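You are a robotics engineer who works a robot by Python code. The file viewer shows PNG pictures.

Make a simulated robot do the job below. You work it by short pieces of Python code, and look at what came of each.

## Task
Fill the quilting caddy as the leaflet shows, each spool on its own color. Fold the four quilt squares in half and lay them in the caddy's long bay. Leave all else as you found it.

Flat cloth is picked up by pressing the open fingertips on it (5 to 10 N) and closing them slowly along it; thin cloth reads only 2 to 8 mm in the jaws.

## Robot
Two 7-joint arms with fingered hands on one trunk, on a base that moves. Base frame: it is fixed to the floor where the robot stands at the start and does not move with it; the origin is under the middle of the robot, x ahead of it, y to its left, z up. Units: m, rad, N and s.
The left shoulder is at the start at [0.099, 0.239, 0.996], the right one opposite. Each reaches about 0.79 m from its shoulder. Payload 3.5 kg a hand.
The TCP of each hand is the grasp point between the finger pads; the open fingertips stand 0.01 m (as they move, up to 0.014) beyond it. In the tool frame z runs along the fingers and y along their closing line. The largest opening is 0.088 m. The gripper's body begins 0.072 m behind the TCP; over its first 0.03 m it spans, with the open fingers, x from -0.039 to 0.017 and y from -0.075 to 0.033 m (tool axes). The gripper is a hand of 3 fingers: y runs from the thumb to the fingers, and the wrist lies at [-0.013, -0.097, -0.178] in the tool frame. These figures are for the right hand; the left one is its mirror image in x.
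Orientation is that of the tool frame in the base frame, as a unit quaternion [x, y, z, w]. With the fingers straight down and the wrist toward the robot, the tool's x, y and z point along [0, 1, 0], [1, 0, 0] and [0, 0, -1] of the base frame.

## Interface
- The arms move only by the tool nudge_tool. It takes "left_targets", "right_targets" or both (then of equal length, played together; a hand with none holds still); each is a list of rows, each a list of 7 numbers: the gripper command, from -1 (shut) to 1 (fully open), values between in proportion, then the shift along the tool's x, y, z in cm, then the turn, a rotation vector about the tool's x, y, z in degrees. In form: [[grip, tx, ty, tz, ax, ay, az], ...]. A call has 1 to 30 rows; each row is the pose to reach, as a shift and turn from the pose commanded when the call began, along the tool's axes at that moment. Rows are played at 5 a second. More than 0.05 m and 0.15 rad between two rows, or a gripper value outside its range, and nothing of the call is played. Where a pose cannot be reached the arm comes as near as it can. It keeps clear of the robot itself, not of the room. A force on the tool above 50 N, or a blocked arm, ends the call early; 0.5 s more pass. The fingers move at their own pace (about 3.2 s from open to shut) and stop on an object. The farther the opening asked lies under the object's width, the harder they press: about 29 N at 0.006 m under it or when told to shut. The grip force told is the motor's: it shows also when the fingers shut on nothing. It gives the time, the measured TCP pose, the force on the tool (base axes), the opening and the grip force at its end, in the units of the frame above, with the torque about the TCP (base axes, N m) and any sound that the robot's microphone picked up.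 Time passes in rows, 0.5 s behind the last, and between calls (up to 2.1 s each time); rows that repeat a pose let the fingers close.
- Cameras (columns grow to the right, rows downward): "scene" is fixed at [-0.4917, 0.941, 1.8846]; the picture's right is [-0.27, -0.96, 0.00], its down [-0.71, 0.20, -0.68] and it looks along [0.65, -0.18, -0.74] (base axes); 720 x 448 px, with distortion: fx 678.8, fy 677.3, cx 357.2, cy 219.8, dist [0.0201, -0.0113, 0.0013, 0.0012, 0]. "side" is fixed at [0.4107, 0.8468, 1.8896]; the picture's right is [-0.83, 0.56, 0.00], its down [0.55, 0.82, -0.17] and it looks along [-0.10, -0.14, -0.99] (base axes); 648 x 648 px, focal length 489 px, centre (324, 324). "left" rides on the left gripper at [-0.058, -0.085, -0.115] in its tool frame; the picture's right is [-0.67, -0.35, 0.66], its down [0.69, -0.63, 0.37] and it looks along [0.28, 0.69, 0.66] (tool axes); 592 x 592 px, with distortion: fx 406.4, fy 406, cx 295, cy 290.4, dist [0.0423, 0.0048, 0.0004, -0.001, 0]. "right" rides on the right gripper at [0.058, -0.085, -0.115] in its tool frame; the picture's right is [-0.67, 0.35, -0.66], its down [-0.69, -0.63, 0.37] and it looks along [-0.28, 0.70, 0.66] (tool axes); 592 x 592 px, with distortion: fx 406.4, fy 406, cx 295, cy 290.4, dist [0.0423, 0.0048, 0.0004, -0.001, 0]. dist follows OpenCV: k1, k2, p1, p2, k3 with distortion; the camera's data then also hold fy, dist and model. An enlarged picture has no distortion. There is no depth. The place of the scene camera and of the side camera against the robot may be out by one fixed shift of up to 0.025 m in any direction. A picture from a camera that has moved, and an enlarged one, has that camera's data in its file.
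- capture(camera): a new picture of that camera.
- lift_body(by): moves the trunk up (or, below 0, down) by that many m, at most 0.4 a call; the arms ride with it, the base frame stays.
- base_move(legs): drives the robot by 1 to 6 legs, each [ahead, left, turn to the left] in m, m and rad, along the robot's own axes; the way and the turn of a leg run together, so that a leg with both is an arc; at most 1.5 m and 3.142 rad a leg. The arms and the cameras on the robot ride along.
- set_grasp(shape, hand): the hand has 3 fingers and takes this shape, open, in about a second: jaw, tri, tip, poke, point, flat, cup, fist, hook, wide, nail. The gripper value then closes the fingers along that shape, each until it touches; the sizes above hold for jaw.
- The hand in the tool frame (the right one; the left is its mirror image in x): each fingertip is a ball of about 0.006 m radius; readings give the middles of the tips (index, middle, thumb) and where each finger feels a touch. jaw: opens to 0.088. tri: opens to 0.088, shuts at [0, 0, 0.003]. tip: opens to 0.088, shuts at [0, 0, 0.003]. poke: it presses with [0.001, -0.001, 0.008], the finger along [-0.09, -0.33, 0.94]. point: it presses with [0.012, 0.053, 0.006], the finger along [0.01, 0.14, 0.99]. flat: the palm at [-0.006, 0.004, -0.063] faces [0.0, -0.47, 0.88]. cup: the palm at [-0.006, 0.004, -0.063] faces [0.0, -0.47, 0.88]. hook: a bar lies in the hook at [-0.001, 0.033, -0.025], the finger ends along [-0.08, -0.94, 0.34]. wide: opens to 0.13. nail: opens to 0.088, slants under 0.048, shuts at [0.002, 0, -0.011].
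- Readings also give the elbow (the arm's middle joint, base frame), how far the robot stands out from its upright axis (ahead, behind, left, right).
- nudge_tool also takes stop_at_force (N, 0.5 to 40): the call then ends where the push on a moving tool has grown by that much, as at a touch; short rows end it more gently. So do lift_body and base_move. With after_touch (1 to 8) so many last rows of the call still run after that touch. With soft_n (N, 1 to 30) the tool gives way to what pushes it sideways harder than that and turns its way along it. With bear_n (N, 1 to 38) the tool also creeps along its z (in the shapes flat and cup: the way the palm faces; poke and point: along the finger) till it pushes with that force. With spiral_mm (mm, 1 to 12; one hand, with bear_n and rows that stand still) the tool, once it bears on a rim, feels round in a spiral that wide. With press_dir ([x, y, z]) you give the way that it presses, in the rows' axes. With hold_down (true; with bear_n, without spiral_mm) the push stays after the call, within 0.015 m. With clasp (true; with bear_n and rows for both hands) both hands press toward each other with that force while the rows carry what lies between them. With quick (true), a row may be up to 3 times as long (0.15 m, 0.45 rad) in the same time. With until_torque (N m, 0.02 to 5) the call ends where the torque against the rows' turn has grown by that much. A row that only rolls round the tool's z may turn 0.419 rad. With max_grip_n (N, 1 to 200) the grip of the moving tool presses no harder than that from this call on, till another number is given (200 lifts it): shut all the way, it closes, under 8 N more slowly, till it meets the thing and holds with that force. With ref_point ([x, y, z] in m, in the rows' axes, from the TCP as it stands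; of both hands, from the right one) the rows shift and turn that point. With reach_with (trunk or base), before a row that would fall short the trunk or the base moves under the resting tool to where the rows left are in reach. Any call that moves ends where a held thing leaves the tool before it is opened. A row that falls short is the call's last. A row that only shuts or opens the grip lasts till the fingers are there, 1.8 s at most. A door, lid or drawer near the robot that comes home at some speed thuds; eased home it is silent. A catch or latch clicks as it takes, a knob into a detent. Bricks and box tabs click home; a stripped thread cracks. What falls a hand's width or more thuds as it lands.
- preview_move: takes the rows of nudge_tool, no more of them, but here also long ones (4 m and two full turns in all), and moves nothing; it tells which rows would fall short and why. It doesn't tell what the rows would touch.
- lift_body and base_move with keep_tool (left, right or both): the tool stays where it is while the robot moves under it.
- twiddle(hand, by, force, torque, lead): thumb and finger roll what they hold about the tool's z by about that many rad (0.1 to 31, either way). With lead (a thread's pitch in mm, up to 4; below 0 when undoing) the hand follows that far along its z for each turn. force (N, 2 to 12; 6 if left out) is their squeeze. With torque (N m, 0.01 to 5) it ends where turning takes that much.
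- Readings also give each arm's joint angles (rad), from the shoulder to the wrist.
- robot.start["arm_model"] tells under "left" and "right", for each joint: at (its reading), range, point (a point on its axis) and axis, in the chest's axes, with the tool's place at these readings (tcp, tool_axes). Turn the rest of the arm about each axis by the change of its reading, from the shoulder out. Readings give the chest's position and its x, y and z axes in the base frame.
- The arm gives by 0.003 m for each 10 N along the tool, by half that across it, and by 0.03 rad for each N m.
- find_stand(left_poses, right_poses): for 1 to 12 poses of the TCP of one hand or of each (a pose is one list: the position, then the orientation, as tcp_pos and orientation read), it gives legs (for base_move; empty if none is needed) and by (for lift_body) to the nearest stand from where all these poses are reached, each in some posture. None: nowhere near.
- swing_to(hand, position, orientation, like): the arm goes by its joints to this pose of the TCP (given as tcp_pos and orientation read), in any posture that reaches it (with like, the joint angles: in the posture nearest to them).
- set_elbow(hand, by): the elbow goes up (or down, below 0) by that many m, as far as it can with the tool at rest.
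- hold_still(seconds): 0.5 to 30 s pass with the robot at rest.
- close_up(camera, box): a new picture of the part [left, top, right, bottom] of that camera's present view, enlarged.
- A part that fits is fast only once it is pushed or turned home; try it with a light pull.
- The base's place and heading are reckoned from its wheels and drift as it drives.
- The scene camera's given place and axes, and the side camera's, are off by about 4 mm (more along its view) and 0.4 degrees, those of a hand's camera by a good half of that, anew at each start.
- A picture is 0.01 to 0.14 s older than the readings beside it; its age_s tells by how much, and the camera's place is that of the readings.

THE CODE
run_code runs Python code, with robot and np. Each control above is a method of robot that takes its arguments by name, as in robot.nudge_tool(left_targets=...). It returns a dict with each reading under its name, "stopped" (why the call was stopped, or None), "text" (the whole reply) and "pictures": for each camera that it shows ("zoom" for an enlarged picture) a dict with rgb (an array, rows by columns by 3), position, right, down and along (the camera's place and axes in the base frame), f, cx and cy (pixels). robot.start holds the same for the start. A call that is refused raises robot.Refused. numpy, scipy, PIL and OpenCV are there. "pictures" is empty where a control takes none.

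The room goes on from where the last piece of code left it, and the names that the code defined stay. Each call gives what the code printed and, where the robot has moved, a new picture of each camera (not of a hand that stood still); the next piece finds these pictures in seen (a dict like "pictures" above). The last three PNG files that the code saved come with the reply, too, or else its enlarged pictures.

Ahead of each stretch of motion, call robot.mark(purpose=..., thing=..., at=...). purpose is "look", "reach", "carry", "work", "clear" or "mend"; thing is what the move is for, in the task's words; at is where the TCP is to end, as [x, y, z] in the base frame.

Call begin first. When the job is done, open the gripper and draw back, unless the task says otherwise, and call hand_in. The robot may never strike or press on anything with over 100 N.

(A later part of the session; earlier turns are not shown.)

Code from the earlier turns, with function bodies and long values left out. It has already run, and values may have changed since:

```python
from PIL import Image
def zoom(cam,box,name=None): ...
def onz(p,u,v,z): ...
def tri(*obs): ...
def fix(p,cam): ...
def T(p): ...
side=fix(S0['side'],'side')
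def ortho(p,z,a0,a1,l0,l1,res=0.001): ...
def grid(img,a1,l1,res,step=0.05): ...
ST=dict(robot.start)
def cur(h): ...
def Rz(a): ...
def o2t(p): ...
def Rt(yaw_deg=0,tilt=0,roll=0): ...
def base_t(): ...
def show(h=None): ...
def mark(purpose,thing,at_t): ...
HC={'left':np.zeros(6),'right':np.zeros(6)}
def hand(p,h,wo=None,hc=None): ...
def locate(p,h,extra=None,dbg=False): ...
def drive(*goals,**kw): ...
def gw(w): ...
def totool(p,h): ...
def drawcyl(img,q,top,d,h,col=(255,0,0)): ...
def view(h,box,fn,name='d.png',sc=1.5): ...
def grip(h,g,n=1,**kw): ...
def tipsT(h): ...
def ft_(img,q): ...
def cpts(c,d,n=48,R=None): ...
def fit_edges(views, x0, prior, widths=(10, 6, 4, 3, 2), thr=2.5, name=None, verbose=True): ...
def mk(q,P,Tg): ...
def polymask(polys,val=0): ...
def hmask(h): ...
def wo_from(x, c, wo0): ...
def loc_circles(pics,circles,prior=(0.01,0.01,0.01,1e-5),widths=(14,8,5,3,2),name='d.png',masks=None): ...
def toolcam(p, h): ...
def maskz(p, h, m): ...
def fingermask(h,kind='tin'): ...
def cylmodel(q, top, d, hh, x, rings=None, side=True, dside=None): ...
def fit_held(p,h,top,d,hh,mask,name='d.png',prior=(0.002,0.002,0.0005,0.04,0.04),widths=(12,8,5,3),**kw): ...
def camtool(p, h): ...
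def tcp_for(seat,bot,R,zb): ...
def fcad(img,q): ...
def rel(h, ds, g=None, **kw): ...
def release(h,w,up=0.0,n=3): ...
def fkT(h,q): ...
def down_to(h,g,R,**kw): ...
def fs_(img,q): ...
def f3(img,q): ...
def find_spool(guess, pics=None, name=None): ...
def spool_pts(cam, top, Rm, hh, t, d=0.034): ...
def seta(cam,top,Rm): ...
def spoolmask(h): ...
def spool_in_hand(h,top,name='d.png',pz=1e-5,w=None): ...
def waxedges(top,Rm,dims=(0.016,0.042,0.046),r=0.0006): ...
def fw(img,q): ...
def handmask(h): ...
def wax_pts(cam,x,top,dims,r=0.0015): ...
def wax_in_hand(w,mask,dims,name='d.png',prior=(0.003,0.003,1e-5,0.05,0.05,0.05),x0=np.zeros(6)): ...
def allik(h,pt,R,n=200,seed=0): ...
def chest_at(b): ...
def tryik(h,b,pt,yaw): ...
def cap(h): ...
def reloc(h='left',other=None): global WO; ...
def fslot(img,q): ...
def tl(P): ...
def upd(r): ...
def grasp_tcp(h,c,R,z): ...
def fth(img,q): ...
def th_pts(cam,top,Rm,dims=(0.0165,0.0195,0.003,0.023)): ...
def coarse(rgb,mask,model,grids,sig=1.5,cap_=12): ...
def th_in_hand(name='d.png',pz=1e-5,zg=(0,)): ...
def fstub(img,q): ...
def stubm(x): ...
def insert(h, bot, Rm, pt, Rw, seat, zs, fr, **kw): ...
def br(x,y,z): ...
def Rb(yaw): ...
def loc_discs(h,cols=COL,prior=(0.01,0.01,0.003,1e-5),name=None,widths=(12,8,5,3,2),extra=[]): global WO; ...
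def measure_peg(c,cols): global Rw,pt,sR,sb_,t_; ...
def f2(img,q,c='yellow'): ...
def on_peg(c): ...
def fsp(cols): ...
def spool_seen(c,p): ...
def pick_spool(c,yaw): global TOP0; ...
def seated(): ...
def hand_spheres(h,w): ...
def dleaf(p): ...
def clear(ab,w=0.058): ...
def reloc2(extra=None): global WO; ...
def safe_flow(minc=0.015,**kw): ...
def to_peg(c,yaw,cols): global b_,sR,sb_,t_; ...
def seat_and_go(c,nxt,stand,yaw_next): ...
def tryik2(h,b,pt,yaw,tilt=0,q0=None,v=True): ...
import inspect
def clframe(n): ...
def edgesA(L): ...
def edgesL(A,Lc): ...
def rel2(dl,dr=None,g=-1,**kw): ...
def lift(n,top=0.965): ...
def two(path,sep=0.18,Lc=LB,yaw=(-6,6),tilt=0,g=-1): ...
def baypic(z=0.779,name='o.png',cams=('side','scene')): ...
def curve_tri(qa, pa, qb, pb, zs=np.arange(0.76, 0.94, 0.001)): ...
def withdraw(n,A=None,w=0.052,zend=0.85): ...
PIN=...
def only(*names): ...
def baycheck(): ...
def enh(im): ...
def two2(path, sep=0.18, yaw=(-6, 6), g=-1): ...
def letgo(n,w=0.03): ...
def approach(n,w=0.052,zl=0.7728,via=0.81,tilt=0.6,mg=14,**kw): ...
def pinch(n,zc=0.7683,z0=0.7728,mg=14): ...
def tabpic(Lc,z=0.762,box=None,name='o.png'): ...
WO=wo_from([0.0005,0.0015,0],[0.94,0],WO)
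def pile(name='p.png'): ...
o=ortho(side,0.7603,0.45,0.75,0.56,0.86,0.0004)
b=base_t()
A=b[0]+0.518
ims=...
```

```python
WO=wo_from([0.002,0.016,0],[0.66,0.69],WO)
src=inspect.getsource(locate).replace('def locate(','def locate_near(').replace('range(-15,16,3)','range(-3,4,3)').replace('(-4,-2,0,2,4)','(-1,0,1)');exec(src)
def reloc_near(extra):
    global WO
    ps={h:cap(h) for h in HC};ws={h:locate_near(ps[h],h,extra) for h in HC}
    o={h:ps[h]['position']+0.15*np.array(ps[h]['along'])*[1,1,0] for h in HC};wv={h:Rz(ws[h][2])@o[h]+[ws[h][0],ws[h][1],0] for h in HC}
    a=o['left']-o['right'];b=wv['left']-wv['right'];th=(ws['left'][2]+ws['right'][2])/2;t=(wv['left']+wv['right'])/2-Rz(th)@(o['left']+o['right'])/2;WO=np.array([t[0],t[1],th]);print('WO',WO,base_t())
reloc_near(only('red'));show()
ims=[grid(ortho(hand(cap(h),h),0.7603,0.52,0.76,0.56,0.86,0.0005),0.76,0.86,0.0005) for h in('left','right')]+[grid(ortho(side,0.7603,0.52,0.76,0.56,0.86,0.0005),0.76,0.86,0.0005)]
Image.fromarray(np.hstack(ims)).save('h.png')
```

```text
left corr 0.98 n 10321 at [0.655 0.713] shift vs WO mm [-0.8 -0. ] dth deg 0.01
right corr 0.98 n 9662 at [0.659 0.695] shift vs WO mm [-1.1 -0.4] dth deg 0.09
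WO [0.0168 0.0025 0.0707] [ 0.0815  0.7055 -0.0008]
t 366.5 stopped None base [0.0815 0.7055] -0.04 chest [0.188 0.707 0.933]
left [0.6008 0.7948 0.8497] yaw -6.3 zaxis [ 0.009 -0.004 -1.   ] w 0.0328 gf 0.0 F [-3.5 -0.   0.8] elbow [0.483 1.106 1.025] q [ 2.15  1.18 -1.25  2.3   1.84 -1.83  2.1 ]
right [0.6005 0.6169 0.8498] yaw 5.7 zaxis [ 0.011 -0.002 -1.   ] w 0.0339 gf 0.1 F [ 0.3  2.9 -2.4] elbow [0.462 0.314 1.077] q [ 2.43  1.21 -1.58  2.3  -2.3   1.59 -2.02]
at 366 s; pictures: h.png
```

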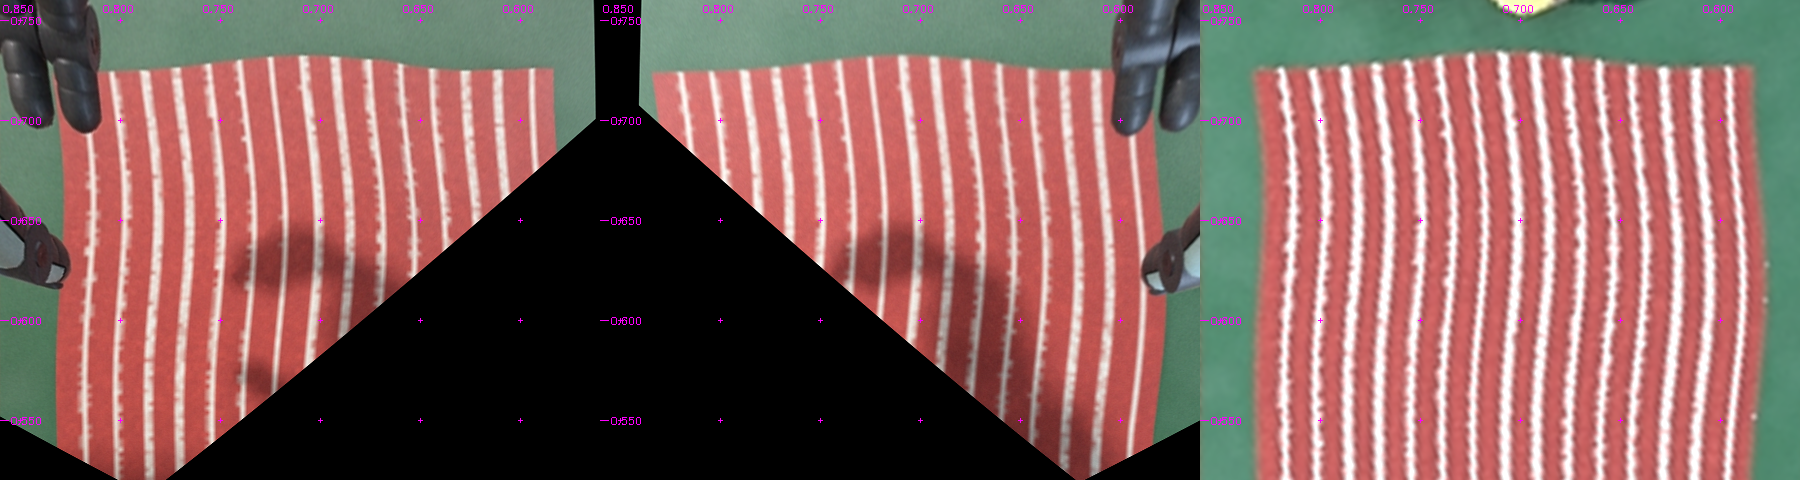

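```python
PIN['red']=((0.6010,0.795),(0.6013,0.615))
r=approach('red',w=0.033,step=0.025,blend=0.03,tail=2,ramp=1)
_=locate_near(cap('left'),'left',only('red'));_=locate_near(cap('right'),'right',only('red'))
d=[np.linalg.norm(o2t(cur(h)[0])[:2]-PIN['red'][i]) for i,h in enumerate(('left','right'))];print(d)
assert max(d)<0.003
r=pinch('red',zc=0.7681)
tabpic(0.705)
w=zoom('right',[130,250,390,510]);w2=zoom('left',[200,250,460,510]);Image.fromarray(np.hstack([w2['rgb'],w['rgb']])).save('h.png')
```

```text
left leaflet clearance (np.float64(0.199), 4, 5) lowest elbow 0.98 end q [ 1.96  1.13 -1.33  2.34  1.56 -1.78  2.17]
right leaflet clearance (np.float64(0.132), 4, 6) lowest elbow 1.04 end q [ 2.27  1.14 -1.68  2.35 -2.53  1.52 -1.85]
rows 5
t 368.6 stopped None base [0.0815 0.7053] -0.04 chest [0.188 0.707 0.933]
left [0.6013 0.7963 0.7733] yaw -5.8 zaxis [ 0.009 -0.004 -1.   ] w 0.0328 gf 0.1 F [-1.2  0.1  0.6] elbow [0.495 1.105 0.979] q [ 1.97  1.13 -1.33  2.35  1.58 -1.78  2.18]
right [0.6018 0.6161 0.773 ] yaw 6.2 zaxis [ 0.009 -0.003 -1.   ] w 0.0339 gf 0.1 F [0.2 1.9 0.8] elbow [0.485 0.32  1.039] q [ 2.27  1.15 -1.67  2.35 -2.53  1.53 -1.86]
left corr 0.97 n 8140 at [0.649 0.719] shift vs WO mm [0.  0.1] dth deg 0.06
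right corr 0.98 n 7597 at [0.652 0.691] shift vs WO mm [-0.5  0.1] dth deg -0.03
[np.float64(0.001378995417551519), np.float64(0.0012130197660541488)]
t 372.2 stopped None base [0.0814 0.7052] -0.04 chest [0.187 0.707 0.934]
left [0.6007 0.7956 0.77  ] yaw -5.9 zaxis [ 0.013  0.    -1.   ] w 0.0 gf 14.2 F [-3.6  1.7  6.7] elbow [0.497 1.104 0.976] q [ 1.96  1.12 -1.34  2.35  1.56 -1.79  2.18]
right [0.6014 0.6161 0.7701] yaw 6.2 zaxis [ 0.009 -0.003 -1.   ] w 0.0 gf 13.8 F [0.3 3.1 4.1] elbow [0.486 0.32  1.037] q [ 2.26  1.15 -1.68  2.35 -2.54  1.52 -1.86]
{'left_mean force': [-3.82, -0.93, 5.4], 'left_fingertips': [[-0.0035, 0.0005, 0.0025], [0.0104, -0.0041, 0.002], [0.0001, -0.0108, 0.0022]], 'right_mean force': [-0.89, 2.57, 5.19], 'right_fingertips': [[0.0041, -0.0045, 0.0009], [-0.0079, -0.0046, 0.0016], [-0.0002, -0.0093, 0.0011]]}
at 373 s; pictures: scene, right, left, side, o.png, h.png
```

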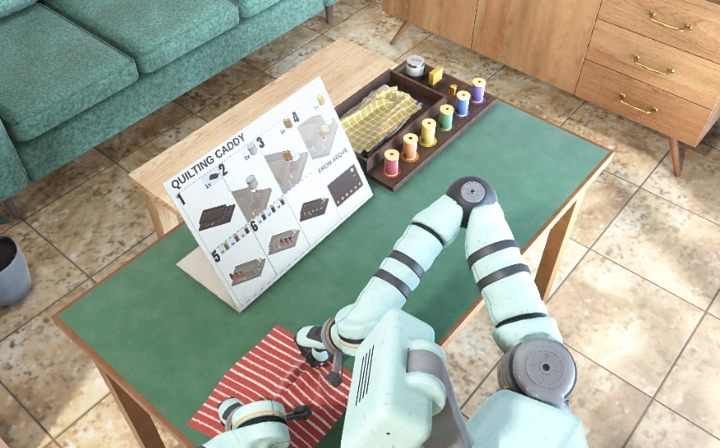

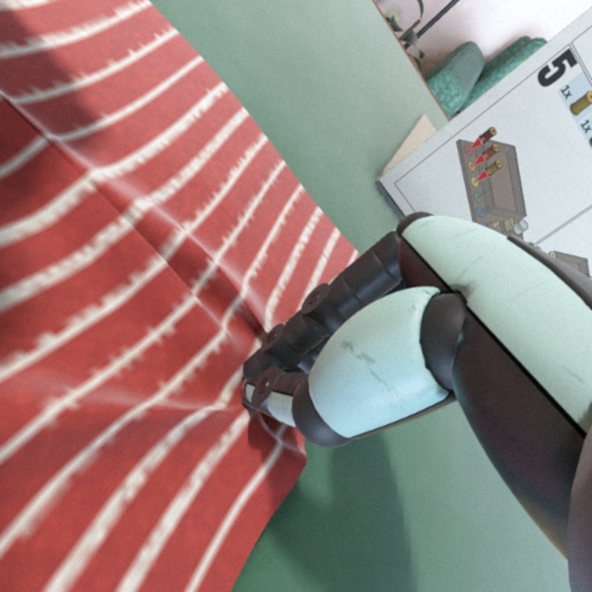

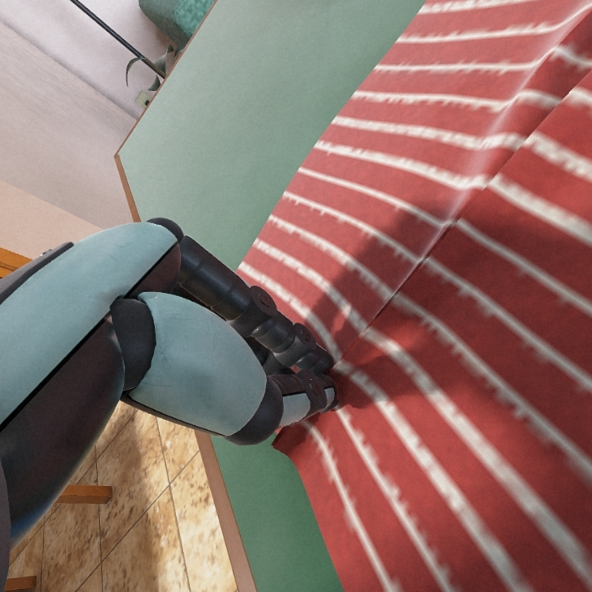

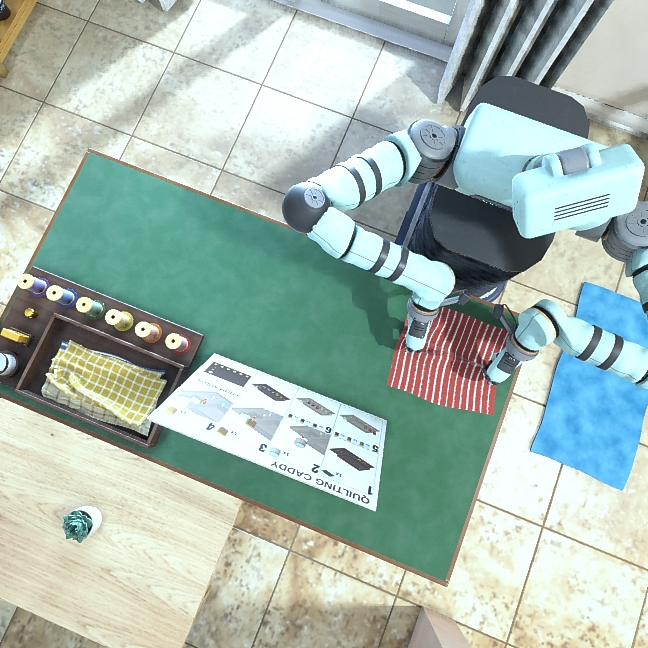

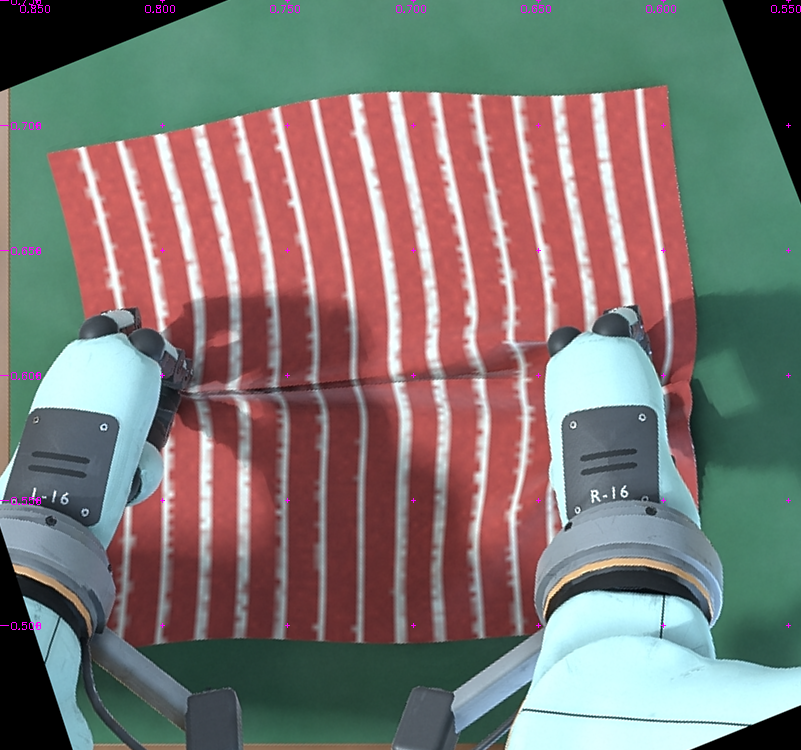

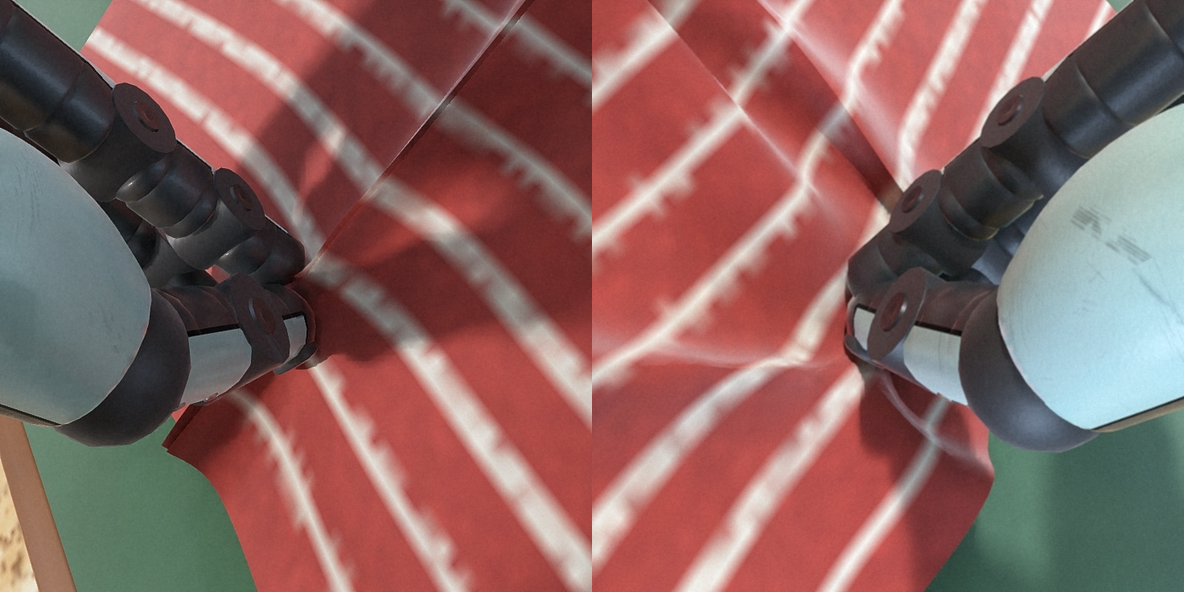

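```python
p=o2t(cur('left')[0]);mark('carry','red quilt square',[p[0],p[1],0.97])
r=rel2([[0,0,z] for z in(0.002,0.005,0.010,0.017,0.024)])
tabpic(0.705)
w=zoom('right',[130,250,390,510]);w2=zoom('left',[200,250,460,510]);Image.fromarray(np.hstack([w2['rgb'],w['rgb']])).save('h.png')
w3=zoom('scene',[170,310,370,448]);Image.fromarray(w3['rgb']).save('s2.png')
```

```text
t 374.1 stopped None base [0.0816 0.7053] -0.04 chest [0.188 0.707 0.933]
left [0.6012 0.7959 0.7927] yaw -5.9 zaxis [ 0.013  0.    -1.   ] w 0.0 gf 14.0 F [-2.  -0.6  0.5] elbow [0.493 1.105 0.992] q [ 2.02  1.14 -1.31  2.34  1.65 -1.8   2.17]
right [0.6018 0.6161 0.7927] yaw 6.2 zaxis [ 0.009 -0.003 -1.   ] w 0.0 gf 14.3 F [ 1.3  1.7 -0.1] elbow [0.48  0.317 1.049] q [ 2.31  1.17 -1.64  2.35 -2.47  1.54 -1.91]
{'left_fingertips': [[-0.0047, -0.0007, 0.0019], [0.0097, -0.0027, 0.0038], [0.0005, -0.0103, 0.0024]], 'right_fingertips': [[0.0047, -0.0044, 0.0008], [-0.0079, -0.0027, 0.0029], [-0.0011, -0.0084, 0.0022]]}
at 374 s; pictures: scene, right, left, side, o.png, h.png, s2.png
```

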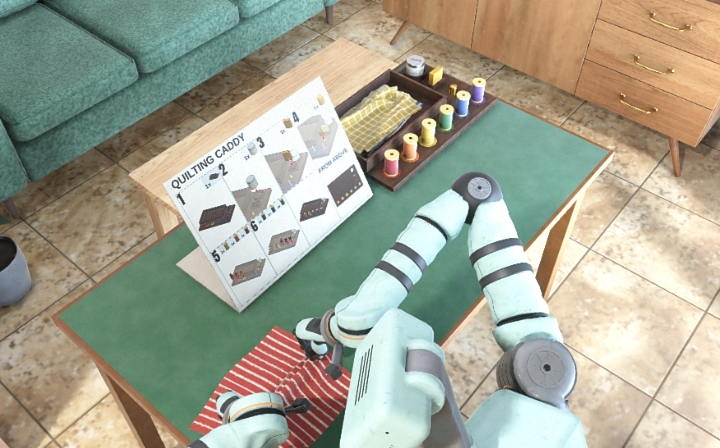

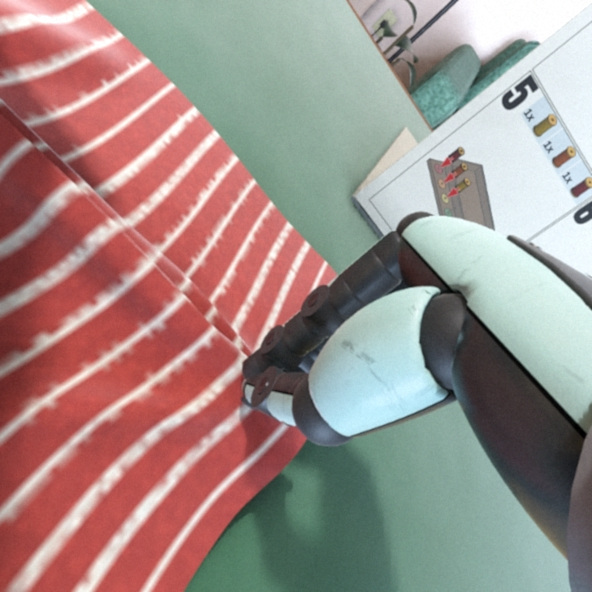

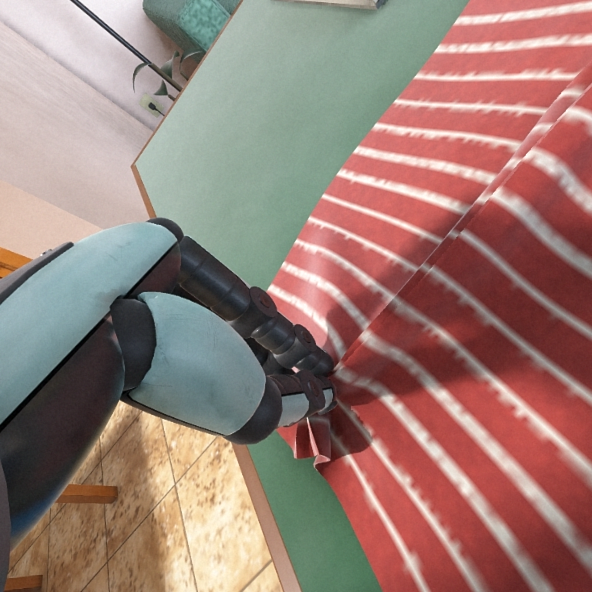

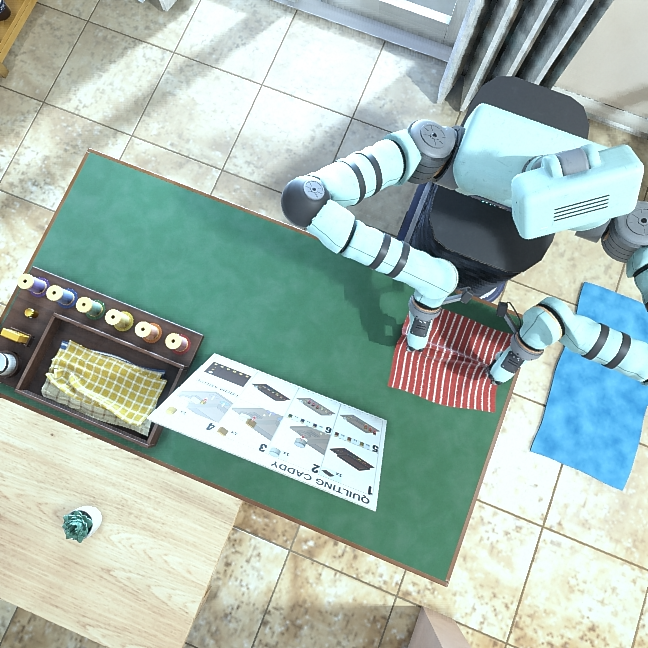

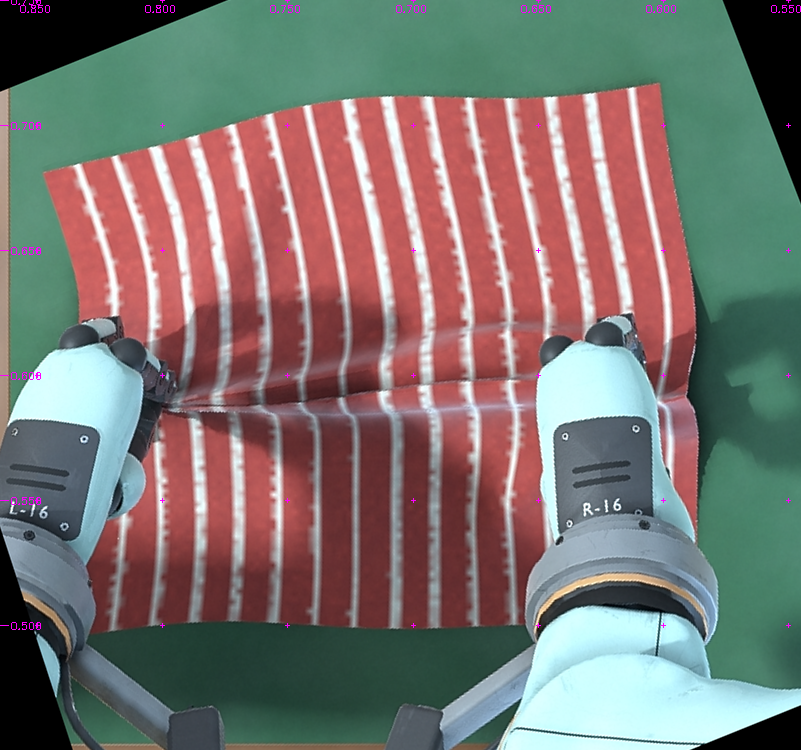

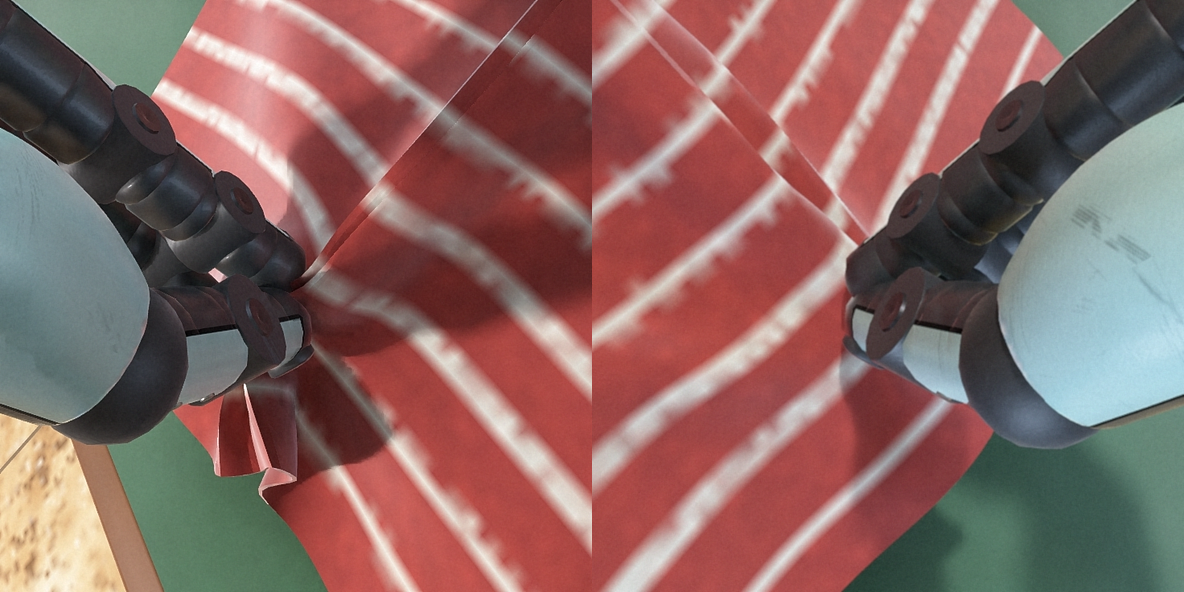

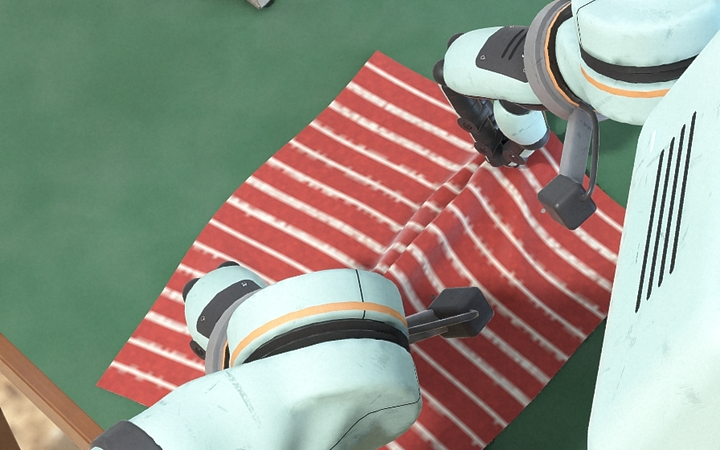

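```python
r=rel2([[0,0,z] for z in(0.008,0.022,0.040,0.056,0.064)])
tabpic(0.705)
w=zoom('right',[160,290,360,490]);w2=zoom('left',[230,290,430,490]);Image.fromarray(np.hstack([w2['rgb'],w['rgb']])).save('h.png')
w3=zoom('scene',[250,290,380,420]);Image.fromarray(w3['rgb']).save('s2.png')
```

```text
t 375.5 stopped None base [0.0815 0.7052] -0.04 chest [0.188 0.707 0.933]
left [0.6009 0.7961 0.857 ] yaw -5.9 zaxis [ 0.013  0.    -1.   ] w 0.0 gf 13.9 F [-2.6 -0.2  1.6] elbow [0.481 1.105 1.03 ] q [ 2.17  1.18 -1.25  2.29  1.87 -1.84  2.1 ]
right [0.6014 0.6159 0.8566] yaw 6.2 zaxis [ 0.009 -0.003 -1.   ] w 0.0 gf 13.4 F [ 1.1  2.3 -0.8] elbow [0.459 0.311 1.077] q [ 2.43  1.22 -1.56  2.29 -2.28  1.59 -2.06]
{'left_fingertips': [[-0.0063, -0.0022, 0.0015], [0.0097, -0.0027, 0.0038], [0.0005, -0.0103, 0.0024]], 'right_fingertips': [[0.0047, -0.0044, 0.0008], [-0.0079, -0.0027, 0.0029], [-0.0011, -0.0084, 0.0022]]}
at 376 s; pictures: scene, right, left, side, o.png, h.png, s2.png
```

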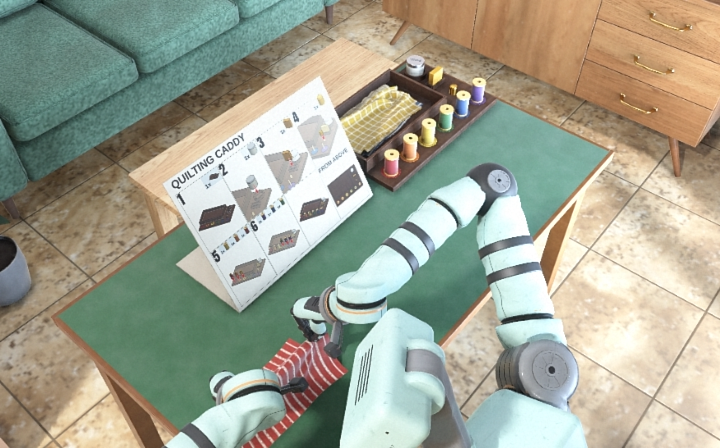

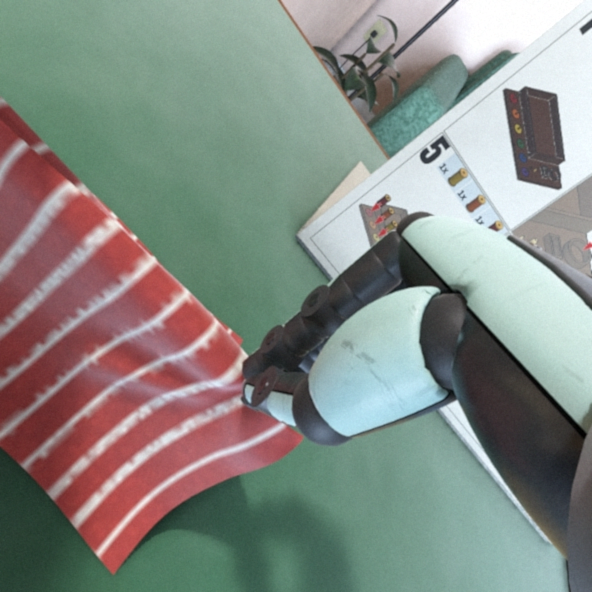

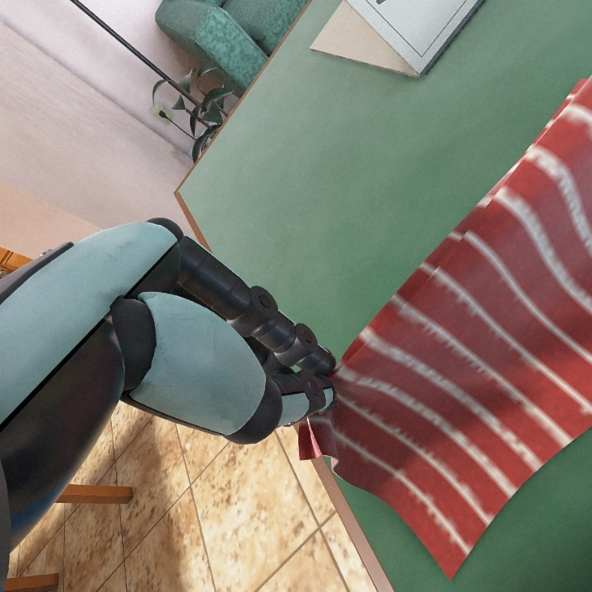

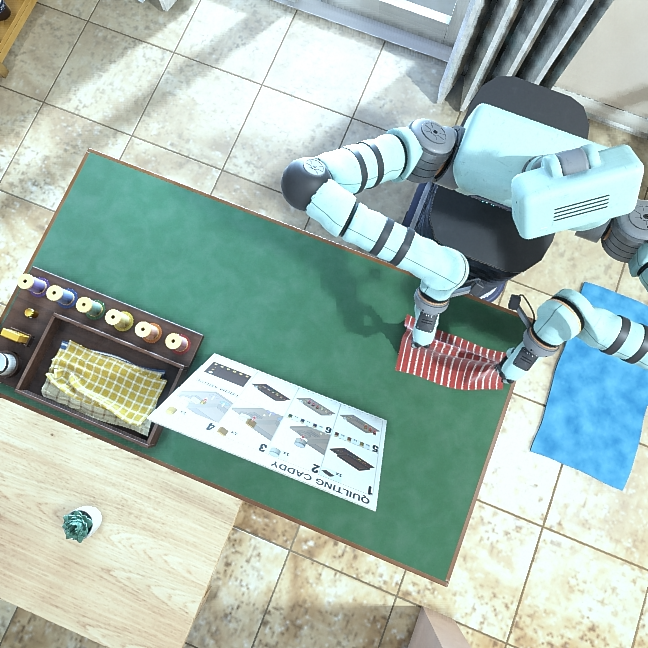

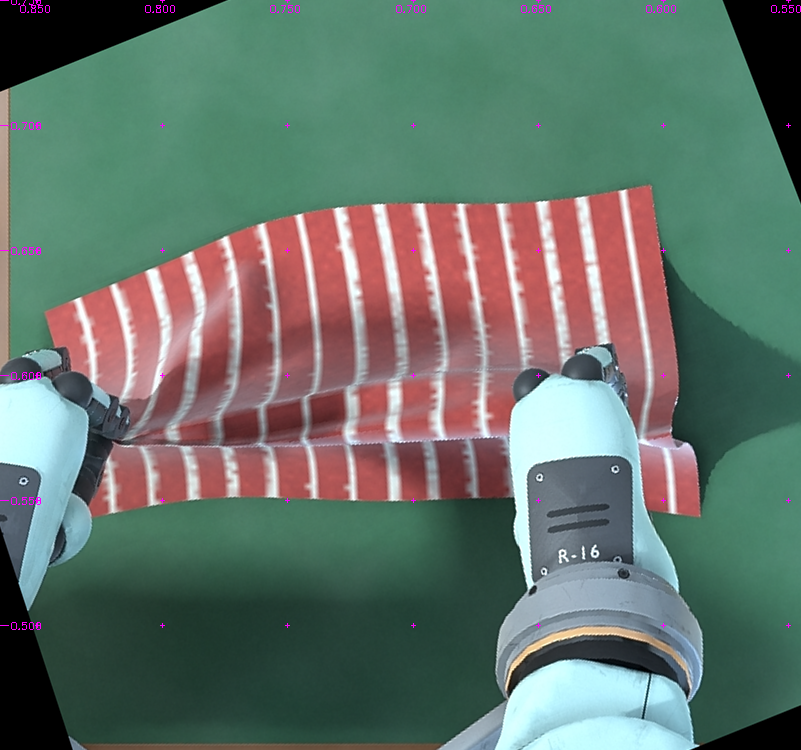

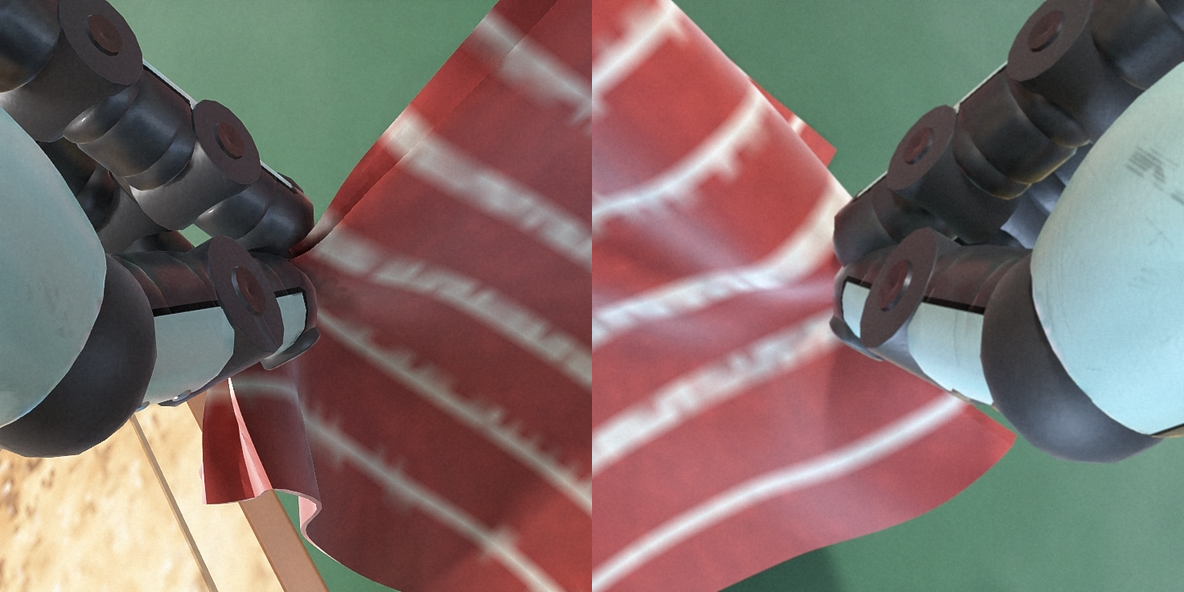

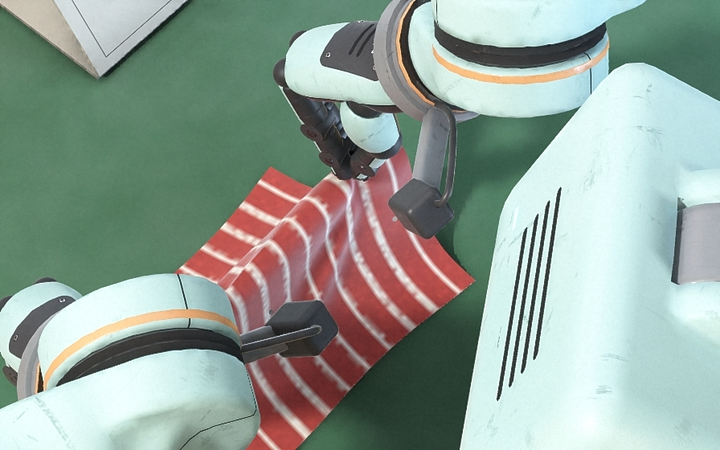

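```python
r=rel2([[0,0,z] for z in(0.012,0.032,0.056,0.080,0.102,0.118,0.124)])
mark('carry','red quilt square',[0.972,0.0975,0.81])
r=drive((0.184,0.006,0))
pl,pr=baycheck()
w2=zoom('side',[40,190,220,370]);Image.fromarray(w2['rgb']).save('s.png')
w3=zoom('scene',[400,40,540,180]);Image.fromarray(w3['rgb']).save('s2.png')
```

```text
t 377.4 stopped None base [0.0815 0.7052] -0.04 chest [0.188 0.707 0.933]
left [0.6015 0.7967 0.9803] yaw -5.9 zaxis [ 0.013  0.002 -1.   ] w 0.0 gf 13.8 F [-2.7  0.  -0.4] elbow [0.457 1.094 1.091] q [ 2.45  1.19 -1.2   2.05  2.22 -1.98  1.97]
right [0.6014 0.6151 0.9802] yaw 6.2 zaxis [ 0.007 -0.003 -1.   ] w 0.0 gf 13.5 F [2.7 1.9 0.6] elbow [0.43  0.317 1.121] q [ 2.66  1.23 -1.47  2.06 -2.03  1.76 -2.38]
{'left_fingertips': [[-0.0063, -0.0022, 0.0015], [0.0097, -0.0027, 0.0038], [0.0005, -0.0103, 0.0024]], 'right_fingertips': [[0.0047, -0.0044, 0.0008], [-0.0079, -0.0027, 0.0029], [-0.0011, -0.0084, 0.0022]]}
t 381.8 stopped None base [0.1888 0.0161] 0.64 chest [0.297 0.019 0.934]
left [0.7096 0.112  0.9804] yaw -5.4 zaxis [ 0.013  0.    -1.   ] w 0.0 gf 13.7 F [-1.6 -0.5  0.1] elbow [0.563 0.408 1.091] q [ 2.45  1.19 -1.2   2.05  2.22 -1.98  1.97]
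right [ 0.711  -0.0691  0.9803] yaw 6.7 zaxis [ 0.009 -0.003 -1.   ] w 0.0 gf 14.1 F [1.4 0.4 0.5] elbow [ 0.542 -0.37   1.122] q [ 2.66  1.23 -1.47  2.06 -2.03  1.76 -2.38]
at 382 s; pictures: scene, right, left, side, o.png, s.png, s2.png
```

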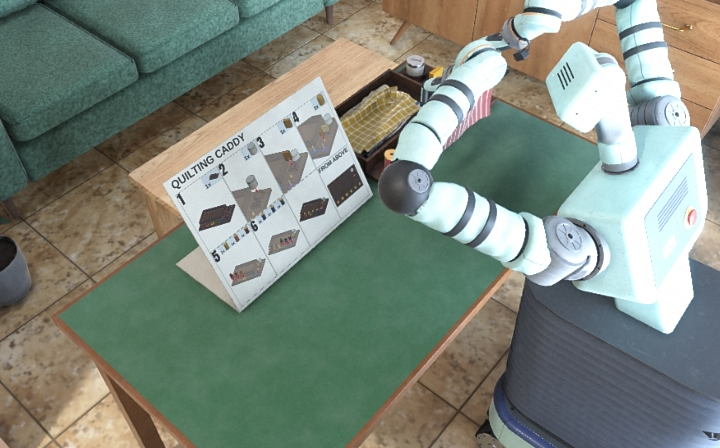

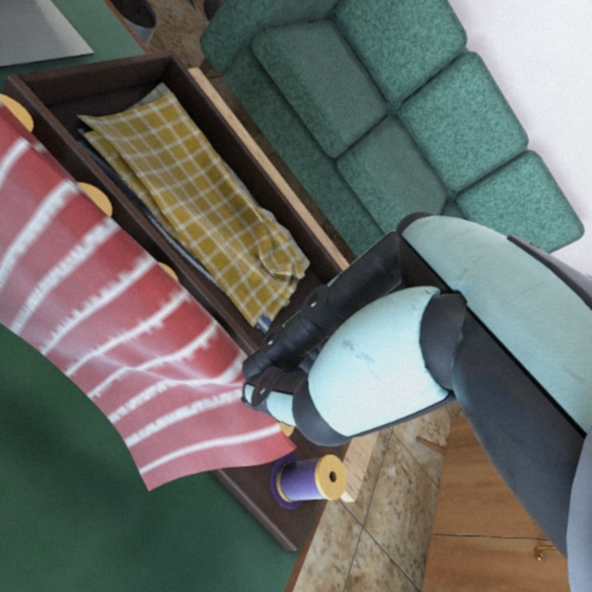

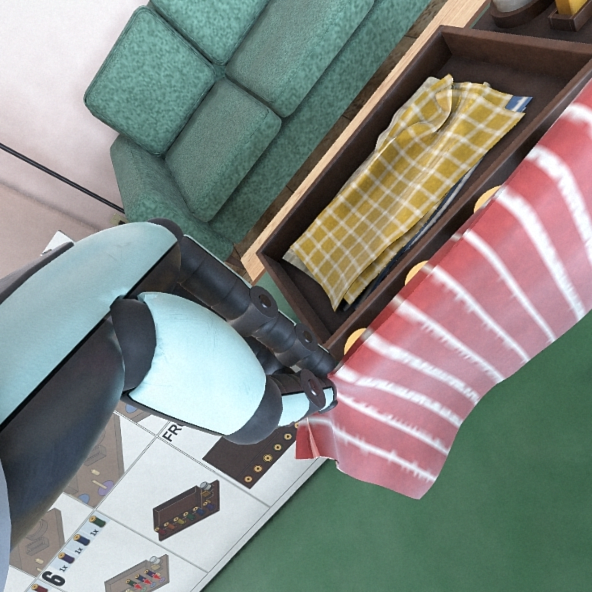

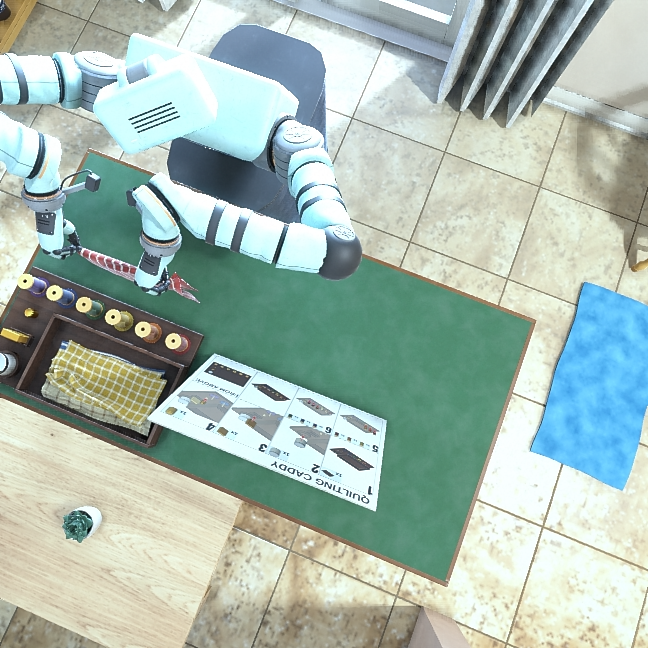

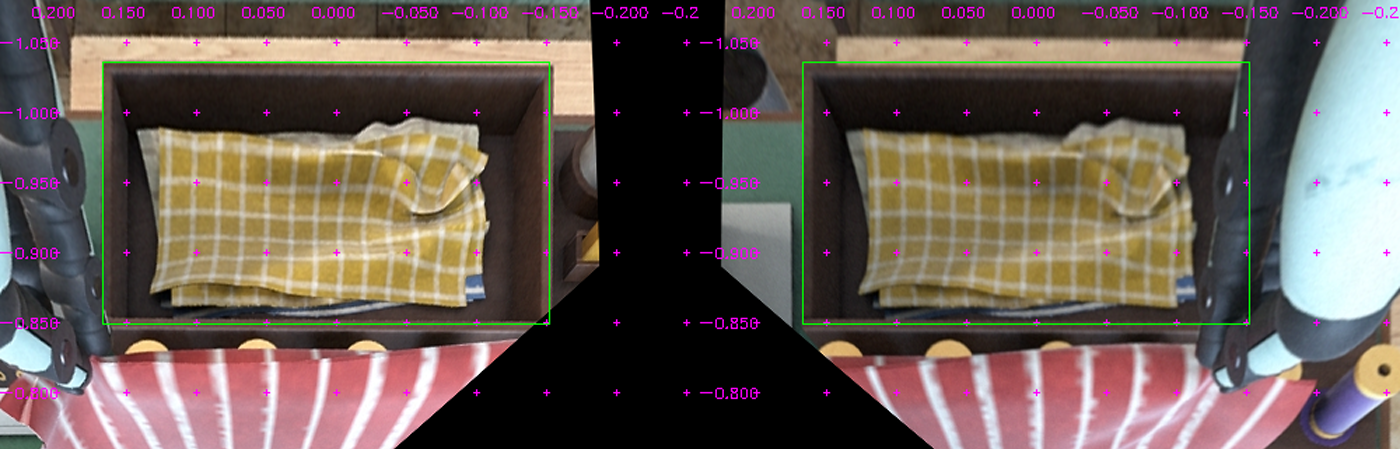

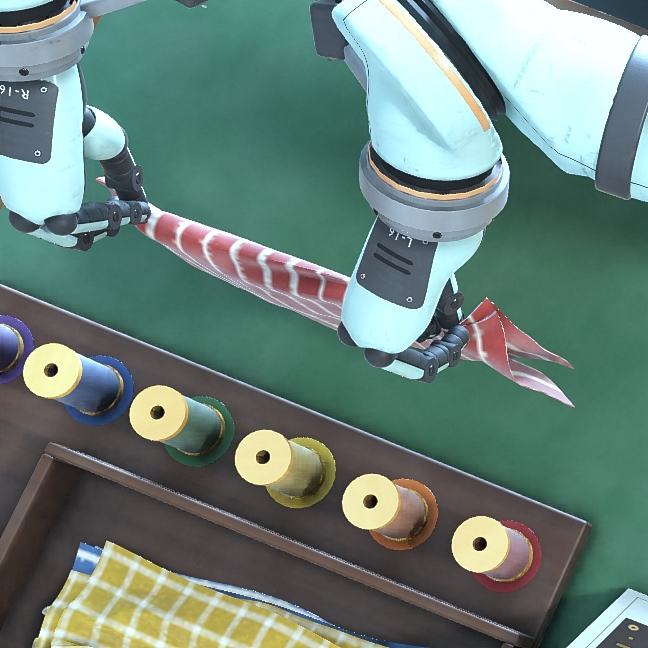

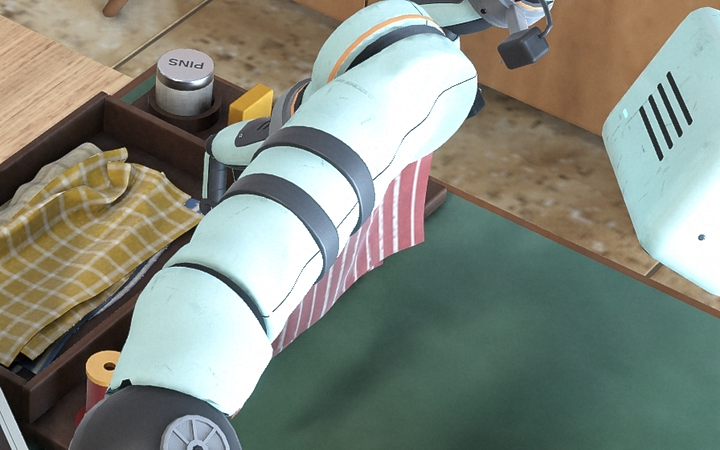

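```python
WO=wo_from([0.0005,0.0015,0],[0.94,0],WO)
ql=hand(pl,'left');qr=hand(pr,'right');qs=fix(w2,'side');qc=fix(w3,'scene')
P,e=tri((qr,149,490),(qc,424,241));print('right near corner',T(P).round(4),e)
P,e=tri((ql,419,499),(qs,574,369));print('left near corner',T(P).round(4),e)
for z in(0.85,0.86,0.87,0.88):print('left far',T(onz(qs,574,406,z)).round(3))
hem_c=[(424,241),(385,257),(375,268),(330,305),(275,355)]
for p in[(120,435),(90,398),(45,357),(5,327)]:print('near hem',curve_tri(qr,p,qc,hem_c,np.arange(0.82,0.92,0.001)))
pile()
```

```text
right near corner [ 0.691  -0.0954  0.8662] [0.001, 0.001]
left near corner [0.6888 0.1482 0.8642] [0.0017, 0.0017]
left far [0.709 0.152 0.85 ]
left far [0.71  0.155 0.86 ]
left far [0.711 0.158 0.87 ]
left far [0.712 0.162 0.88 ]
near hem (array([ 0.6973, -0.0636,  0.872 ]), np.float64(0.2))
near hem (array([ 0.7023, -0.0401,  0.866 ]), np.float64(0.1))
near hem (array([ 0.7001, -0.0105,  0.871 ]), np.float64(0.0))
near hem (array([0.6945, 0.0099, 0.881 ]), np.float64(0.1))
A\L    0.120  0.090  0.060  0.030  0.000 -0.030 -0.060 -0.090 -0.120
1.015    .      .      .      .      .      .      .      .    0.793
1.000    .      .      .      .      .      .    0.797    .      .  
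0.985    .      .    0.781  0.797  0.801    .    0.797    .    0.805
0.970    .      .    0.781  0.781  0.779  0.779    .      .      .  
0.955    .    0.781  0.779  0.779  0.779  0.779  0.789    .    0.791
0.940    .    0.781  0.781  0.781  0.781    .    0.787  0.791  0.791
0.925  0.813  0.783  0.785  0.811  0.809    .    0.787    .    0.781
0.910  0.815  0.787  0.787  0.787  0.787    .    0.779  0.779    .  
0.895  0.789  0.787  0.785    .      .    0.777  0.779    .      .  
0.880    .    0.785  0.783  0.777  0.777    .      .      .      .  
0.865    .      .      .      .      .      .      .      .      .
at 382 s; pictures: 630_zoom.png, 631_zoom.png
```

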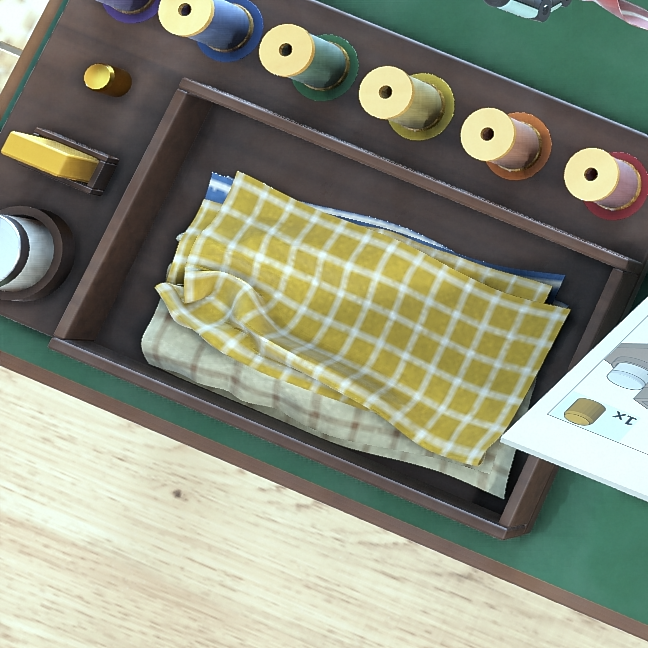

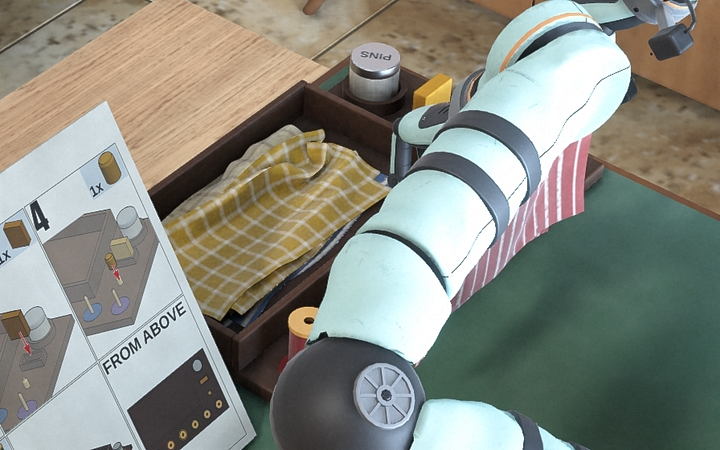

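```python
mark('carry','red quilt square',[0.981,0.091,0.802])
r=safe_flow(**two([(0.888,0.983,0.6),(0.889,0.924,0)],Lc=0.001),step=0.028,blend=0.025,ramp=3,tail=3)
P=[(0.887,0.914),(0.893,0.892),(0.920,0.862),(0.952,0.832),(0.977,0.816),(0.981,0.802)]
W=dict(left=[([a,0.091,z],Rt(-6,0),-1) for a,z in P],right=[([a,-0.089,z+0.007*(i>=4)+0.003*(i==3)],Rt(6,0),-1) for i,(a,z) in enumerate(P)])
r=safe_flow(**W,step=0.016,blend=0.010,ramp=2,tail=2)
baypic(z=0.785,cams=('side',))
```

```text
left leaflet clearance (np.float64(0.085), 11, 9) lowest elbow 1.02 end q [ 2.16  0.86 -1.15  1.39  1.8  -1.76  1.45]
right leaflet clearance (np.float64(0.26), 11, 13) lowest elbow 1.07 end q [ 2.38  1.03 -1.55  1.47 -2.06  1.46 -2.65]
rows 12
t 384.9 stopped None base [0.1892 0.0178] 0.64 chest [0.298 0.02  0.933]
left [0.8893 0.0905 0.9241] yaw -6.0 zaxis [ 0.002  0.001 -1.   ] w 0.0 gf 14.0 F [-0.8 -1.2  2. ] elbow [0.631 0.339 1.021] q [ 2.18  0.86 -1.16  1.4   1.81 -1.76  1.46]
right [ 0.889  -0.0896  0.924 ] yaw 6.2 zaxis [ 0.004  0.001 -1.   ] w 0.0 gf 14.1 F [0.1 0.7 0.1] elbow [ 0.603 -0.331  1.07 ] q [ 2.39  1.05 -1.54  1.49 -2.07  1.46 -2.64]
left leaflet clearance (np.float64(0.035), 11, 12) lowest elbow 0.95 end q [ 1.98  0.63 -1.17  0.96  1.52 -1.39  1.09]
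right leaflet clearance (np.float64(0.217), 10, 13) lowest elbow 0.99 end q [ 2.13  0.79 -1.54  1.06 -2.06  1.19 -2.73]
rows 12
t 389.1 stopped None base [0.1892 0.0178] 0.64 chest [0.299 0.02  0.933]
left [0.9803 0.0908 0.8013] yaw -6.0 zaxis [-0.004 -0.    -1.   ] w 0.0 gf 14.2 F [-2.6  0.1  1.6] elbow [0.654 0.288 0.948] q [ 1.98  0.63 -1.16  0.97  1.52 -1.42  1.11]
right [ 0.9807 -0.0901  0.8091] yaw 5.8 zaxis [-0.005 -0.003 -1.   ] w 0.0 gf 14.2 F [2.  1.4 1.2] elbow [ 0.646 -0.28   0.997] q [ 2.14  0.81 -1.55  1.08 -2.06  1.2  -2.73]
at 389 s; pictures: scene, right, left, side, o.png
```

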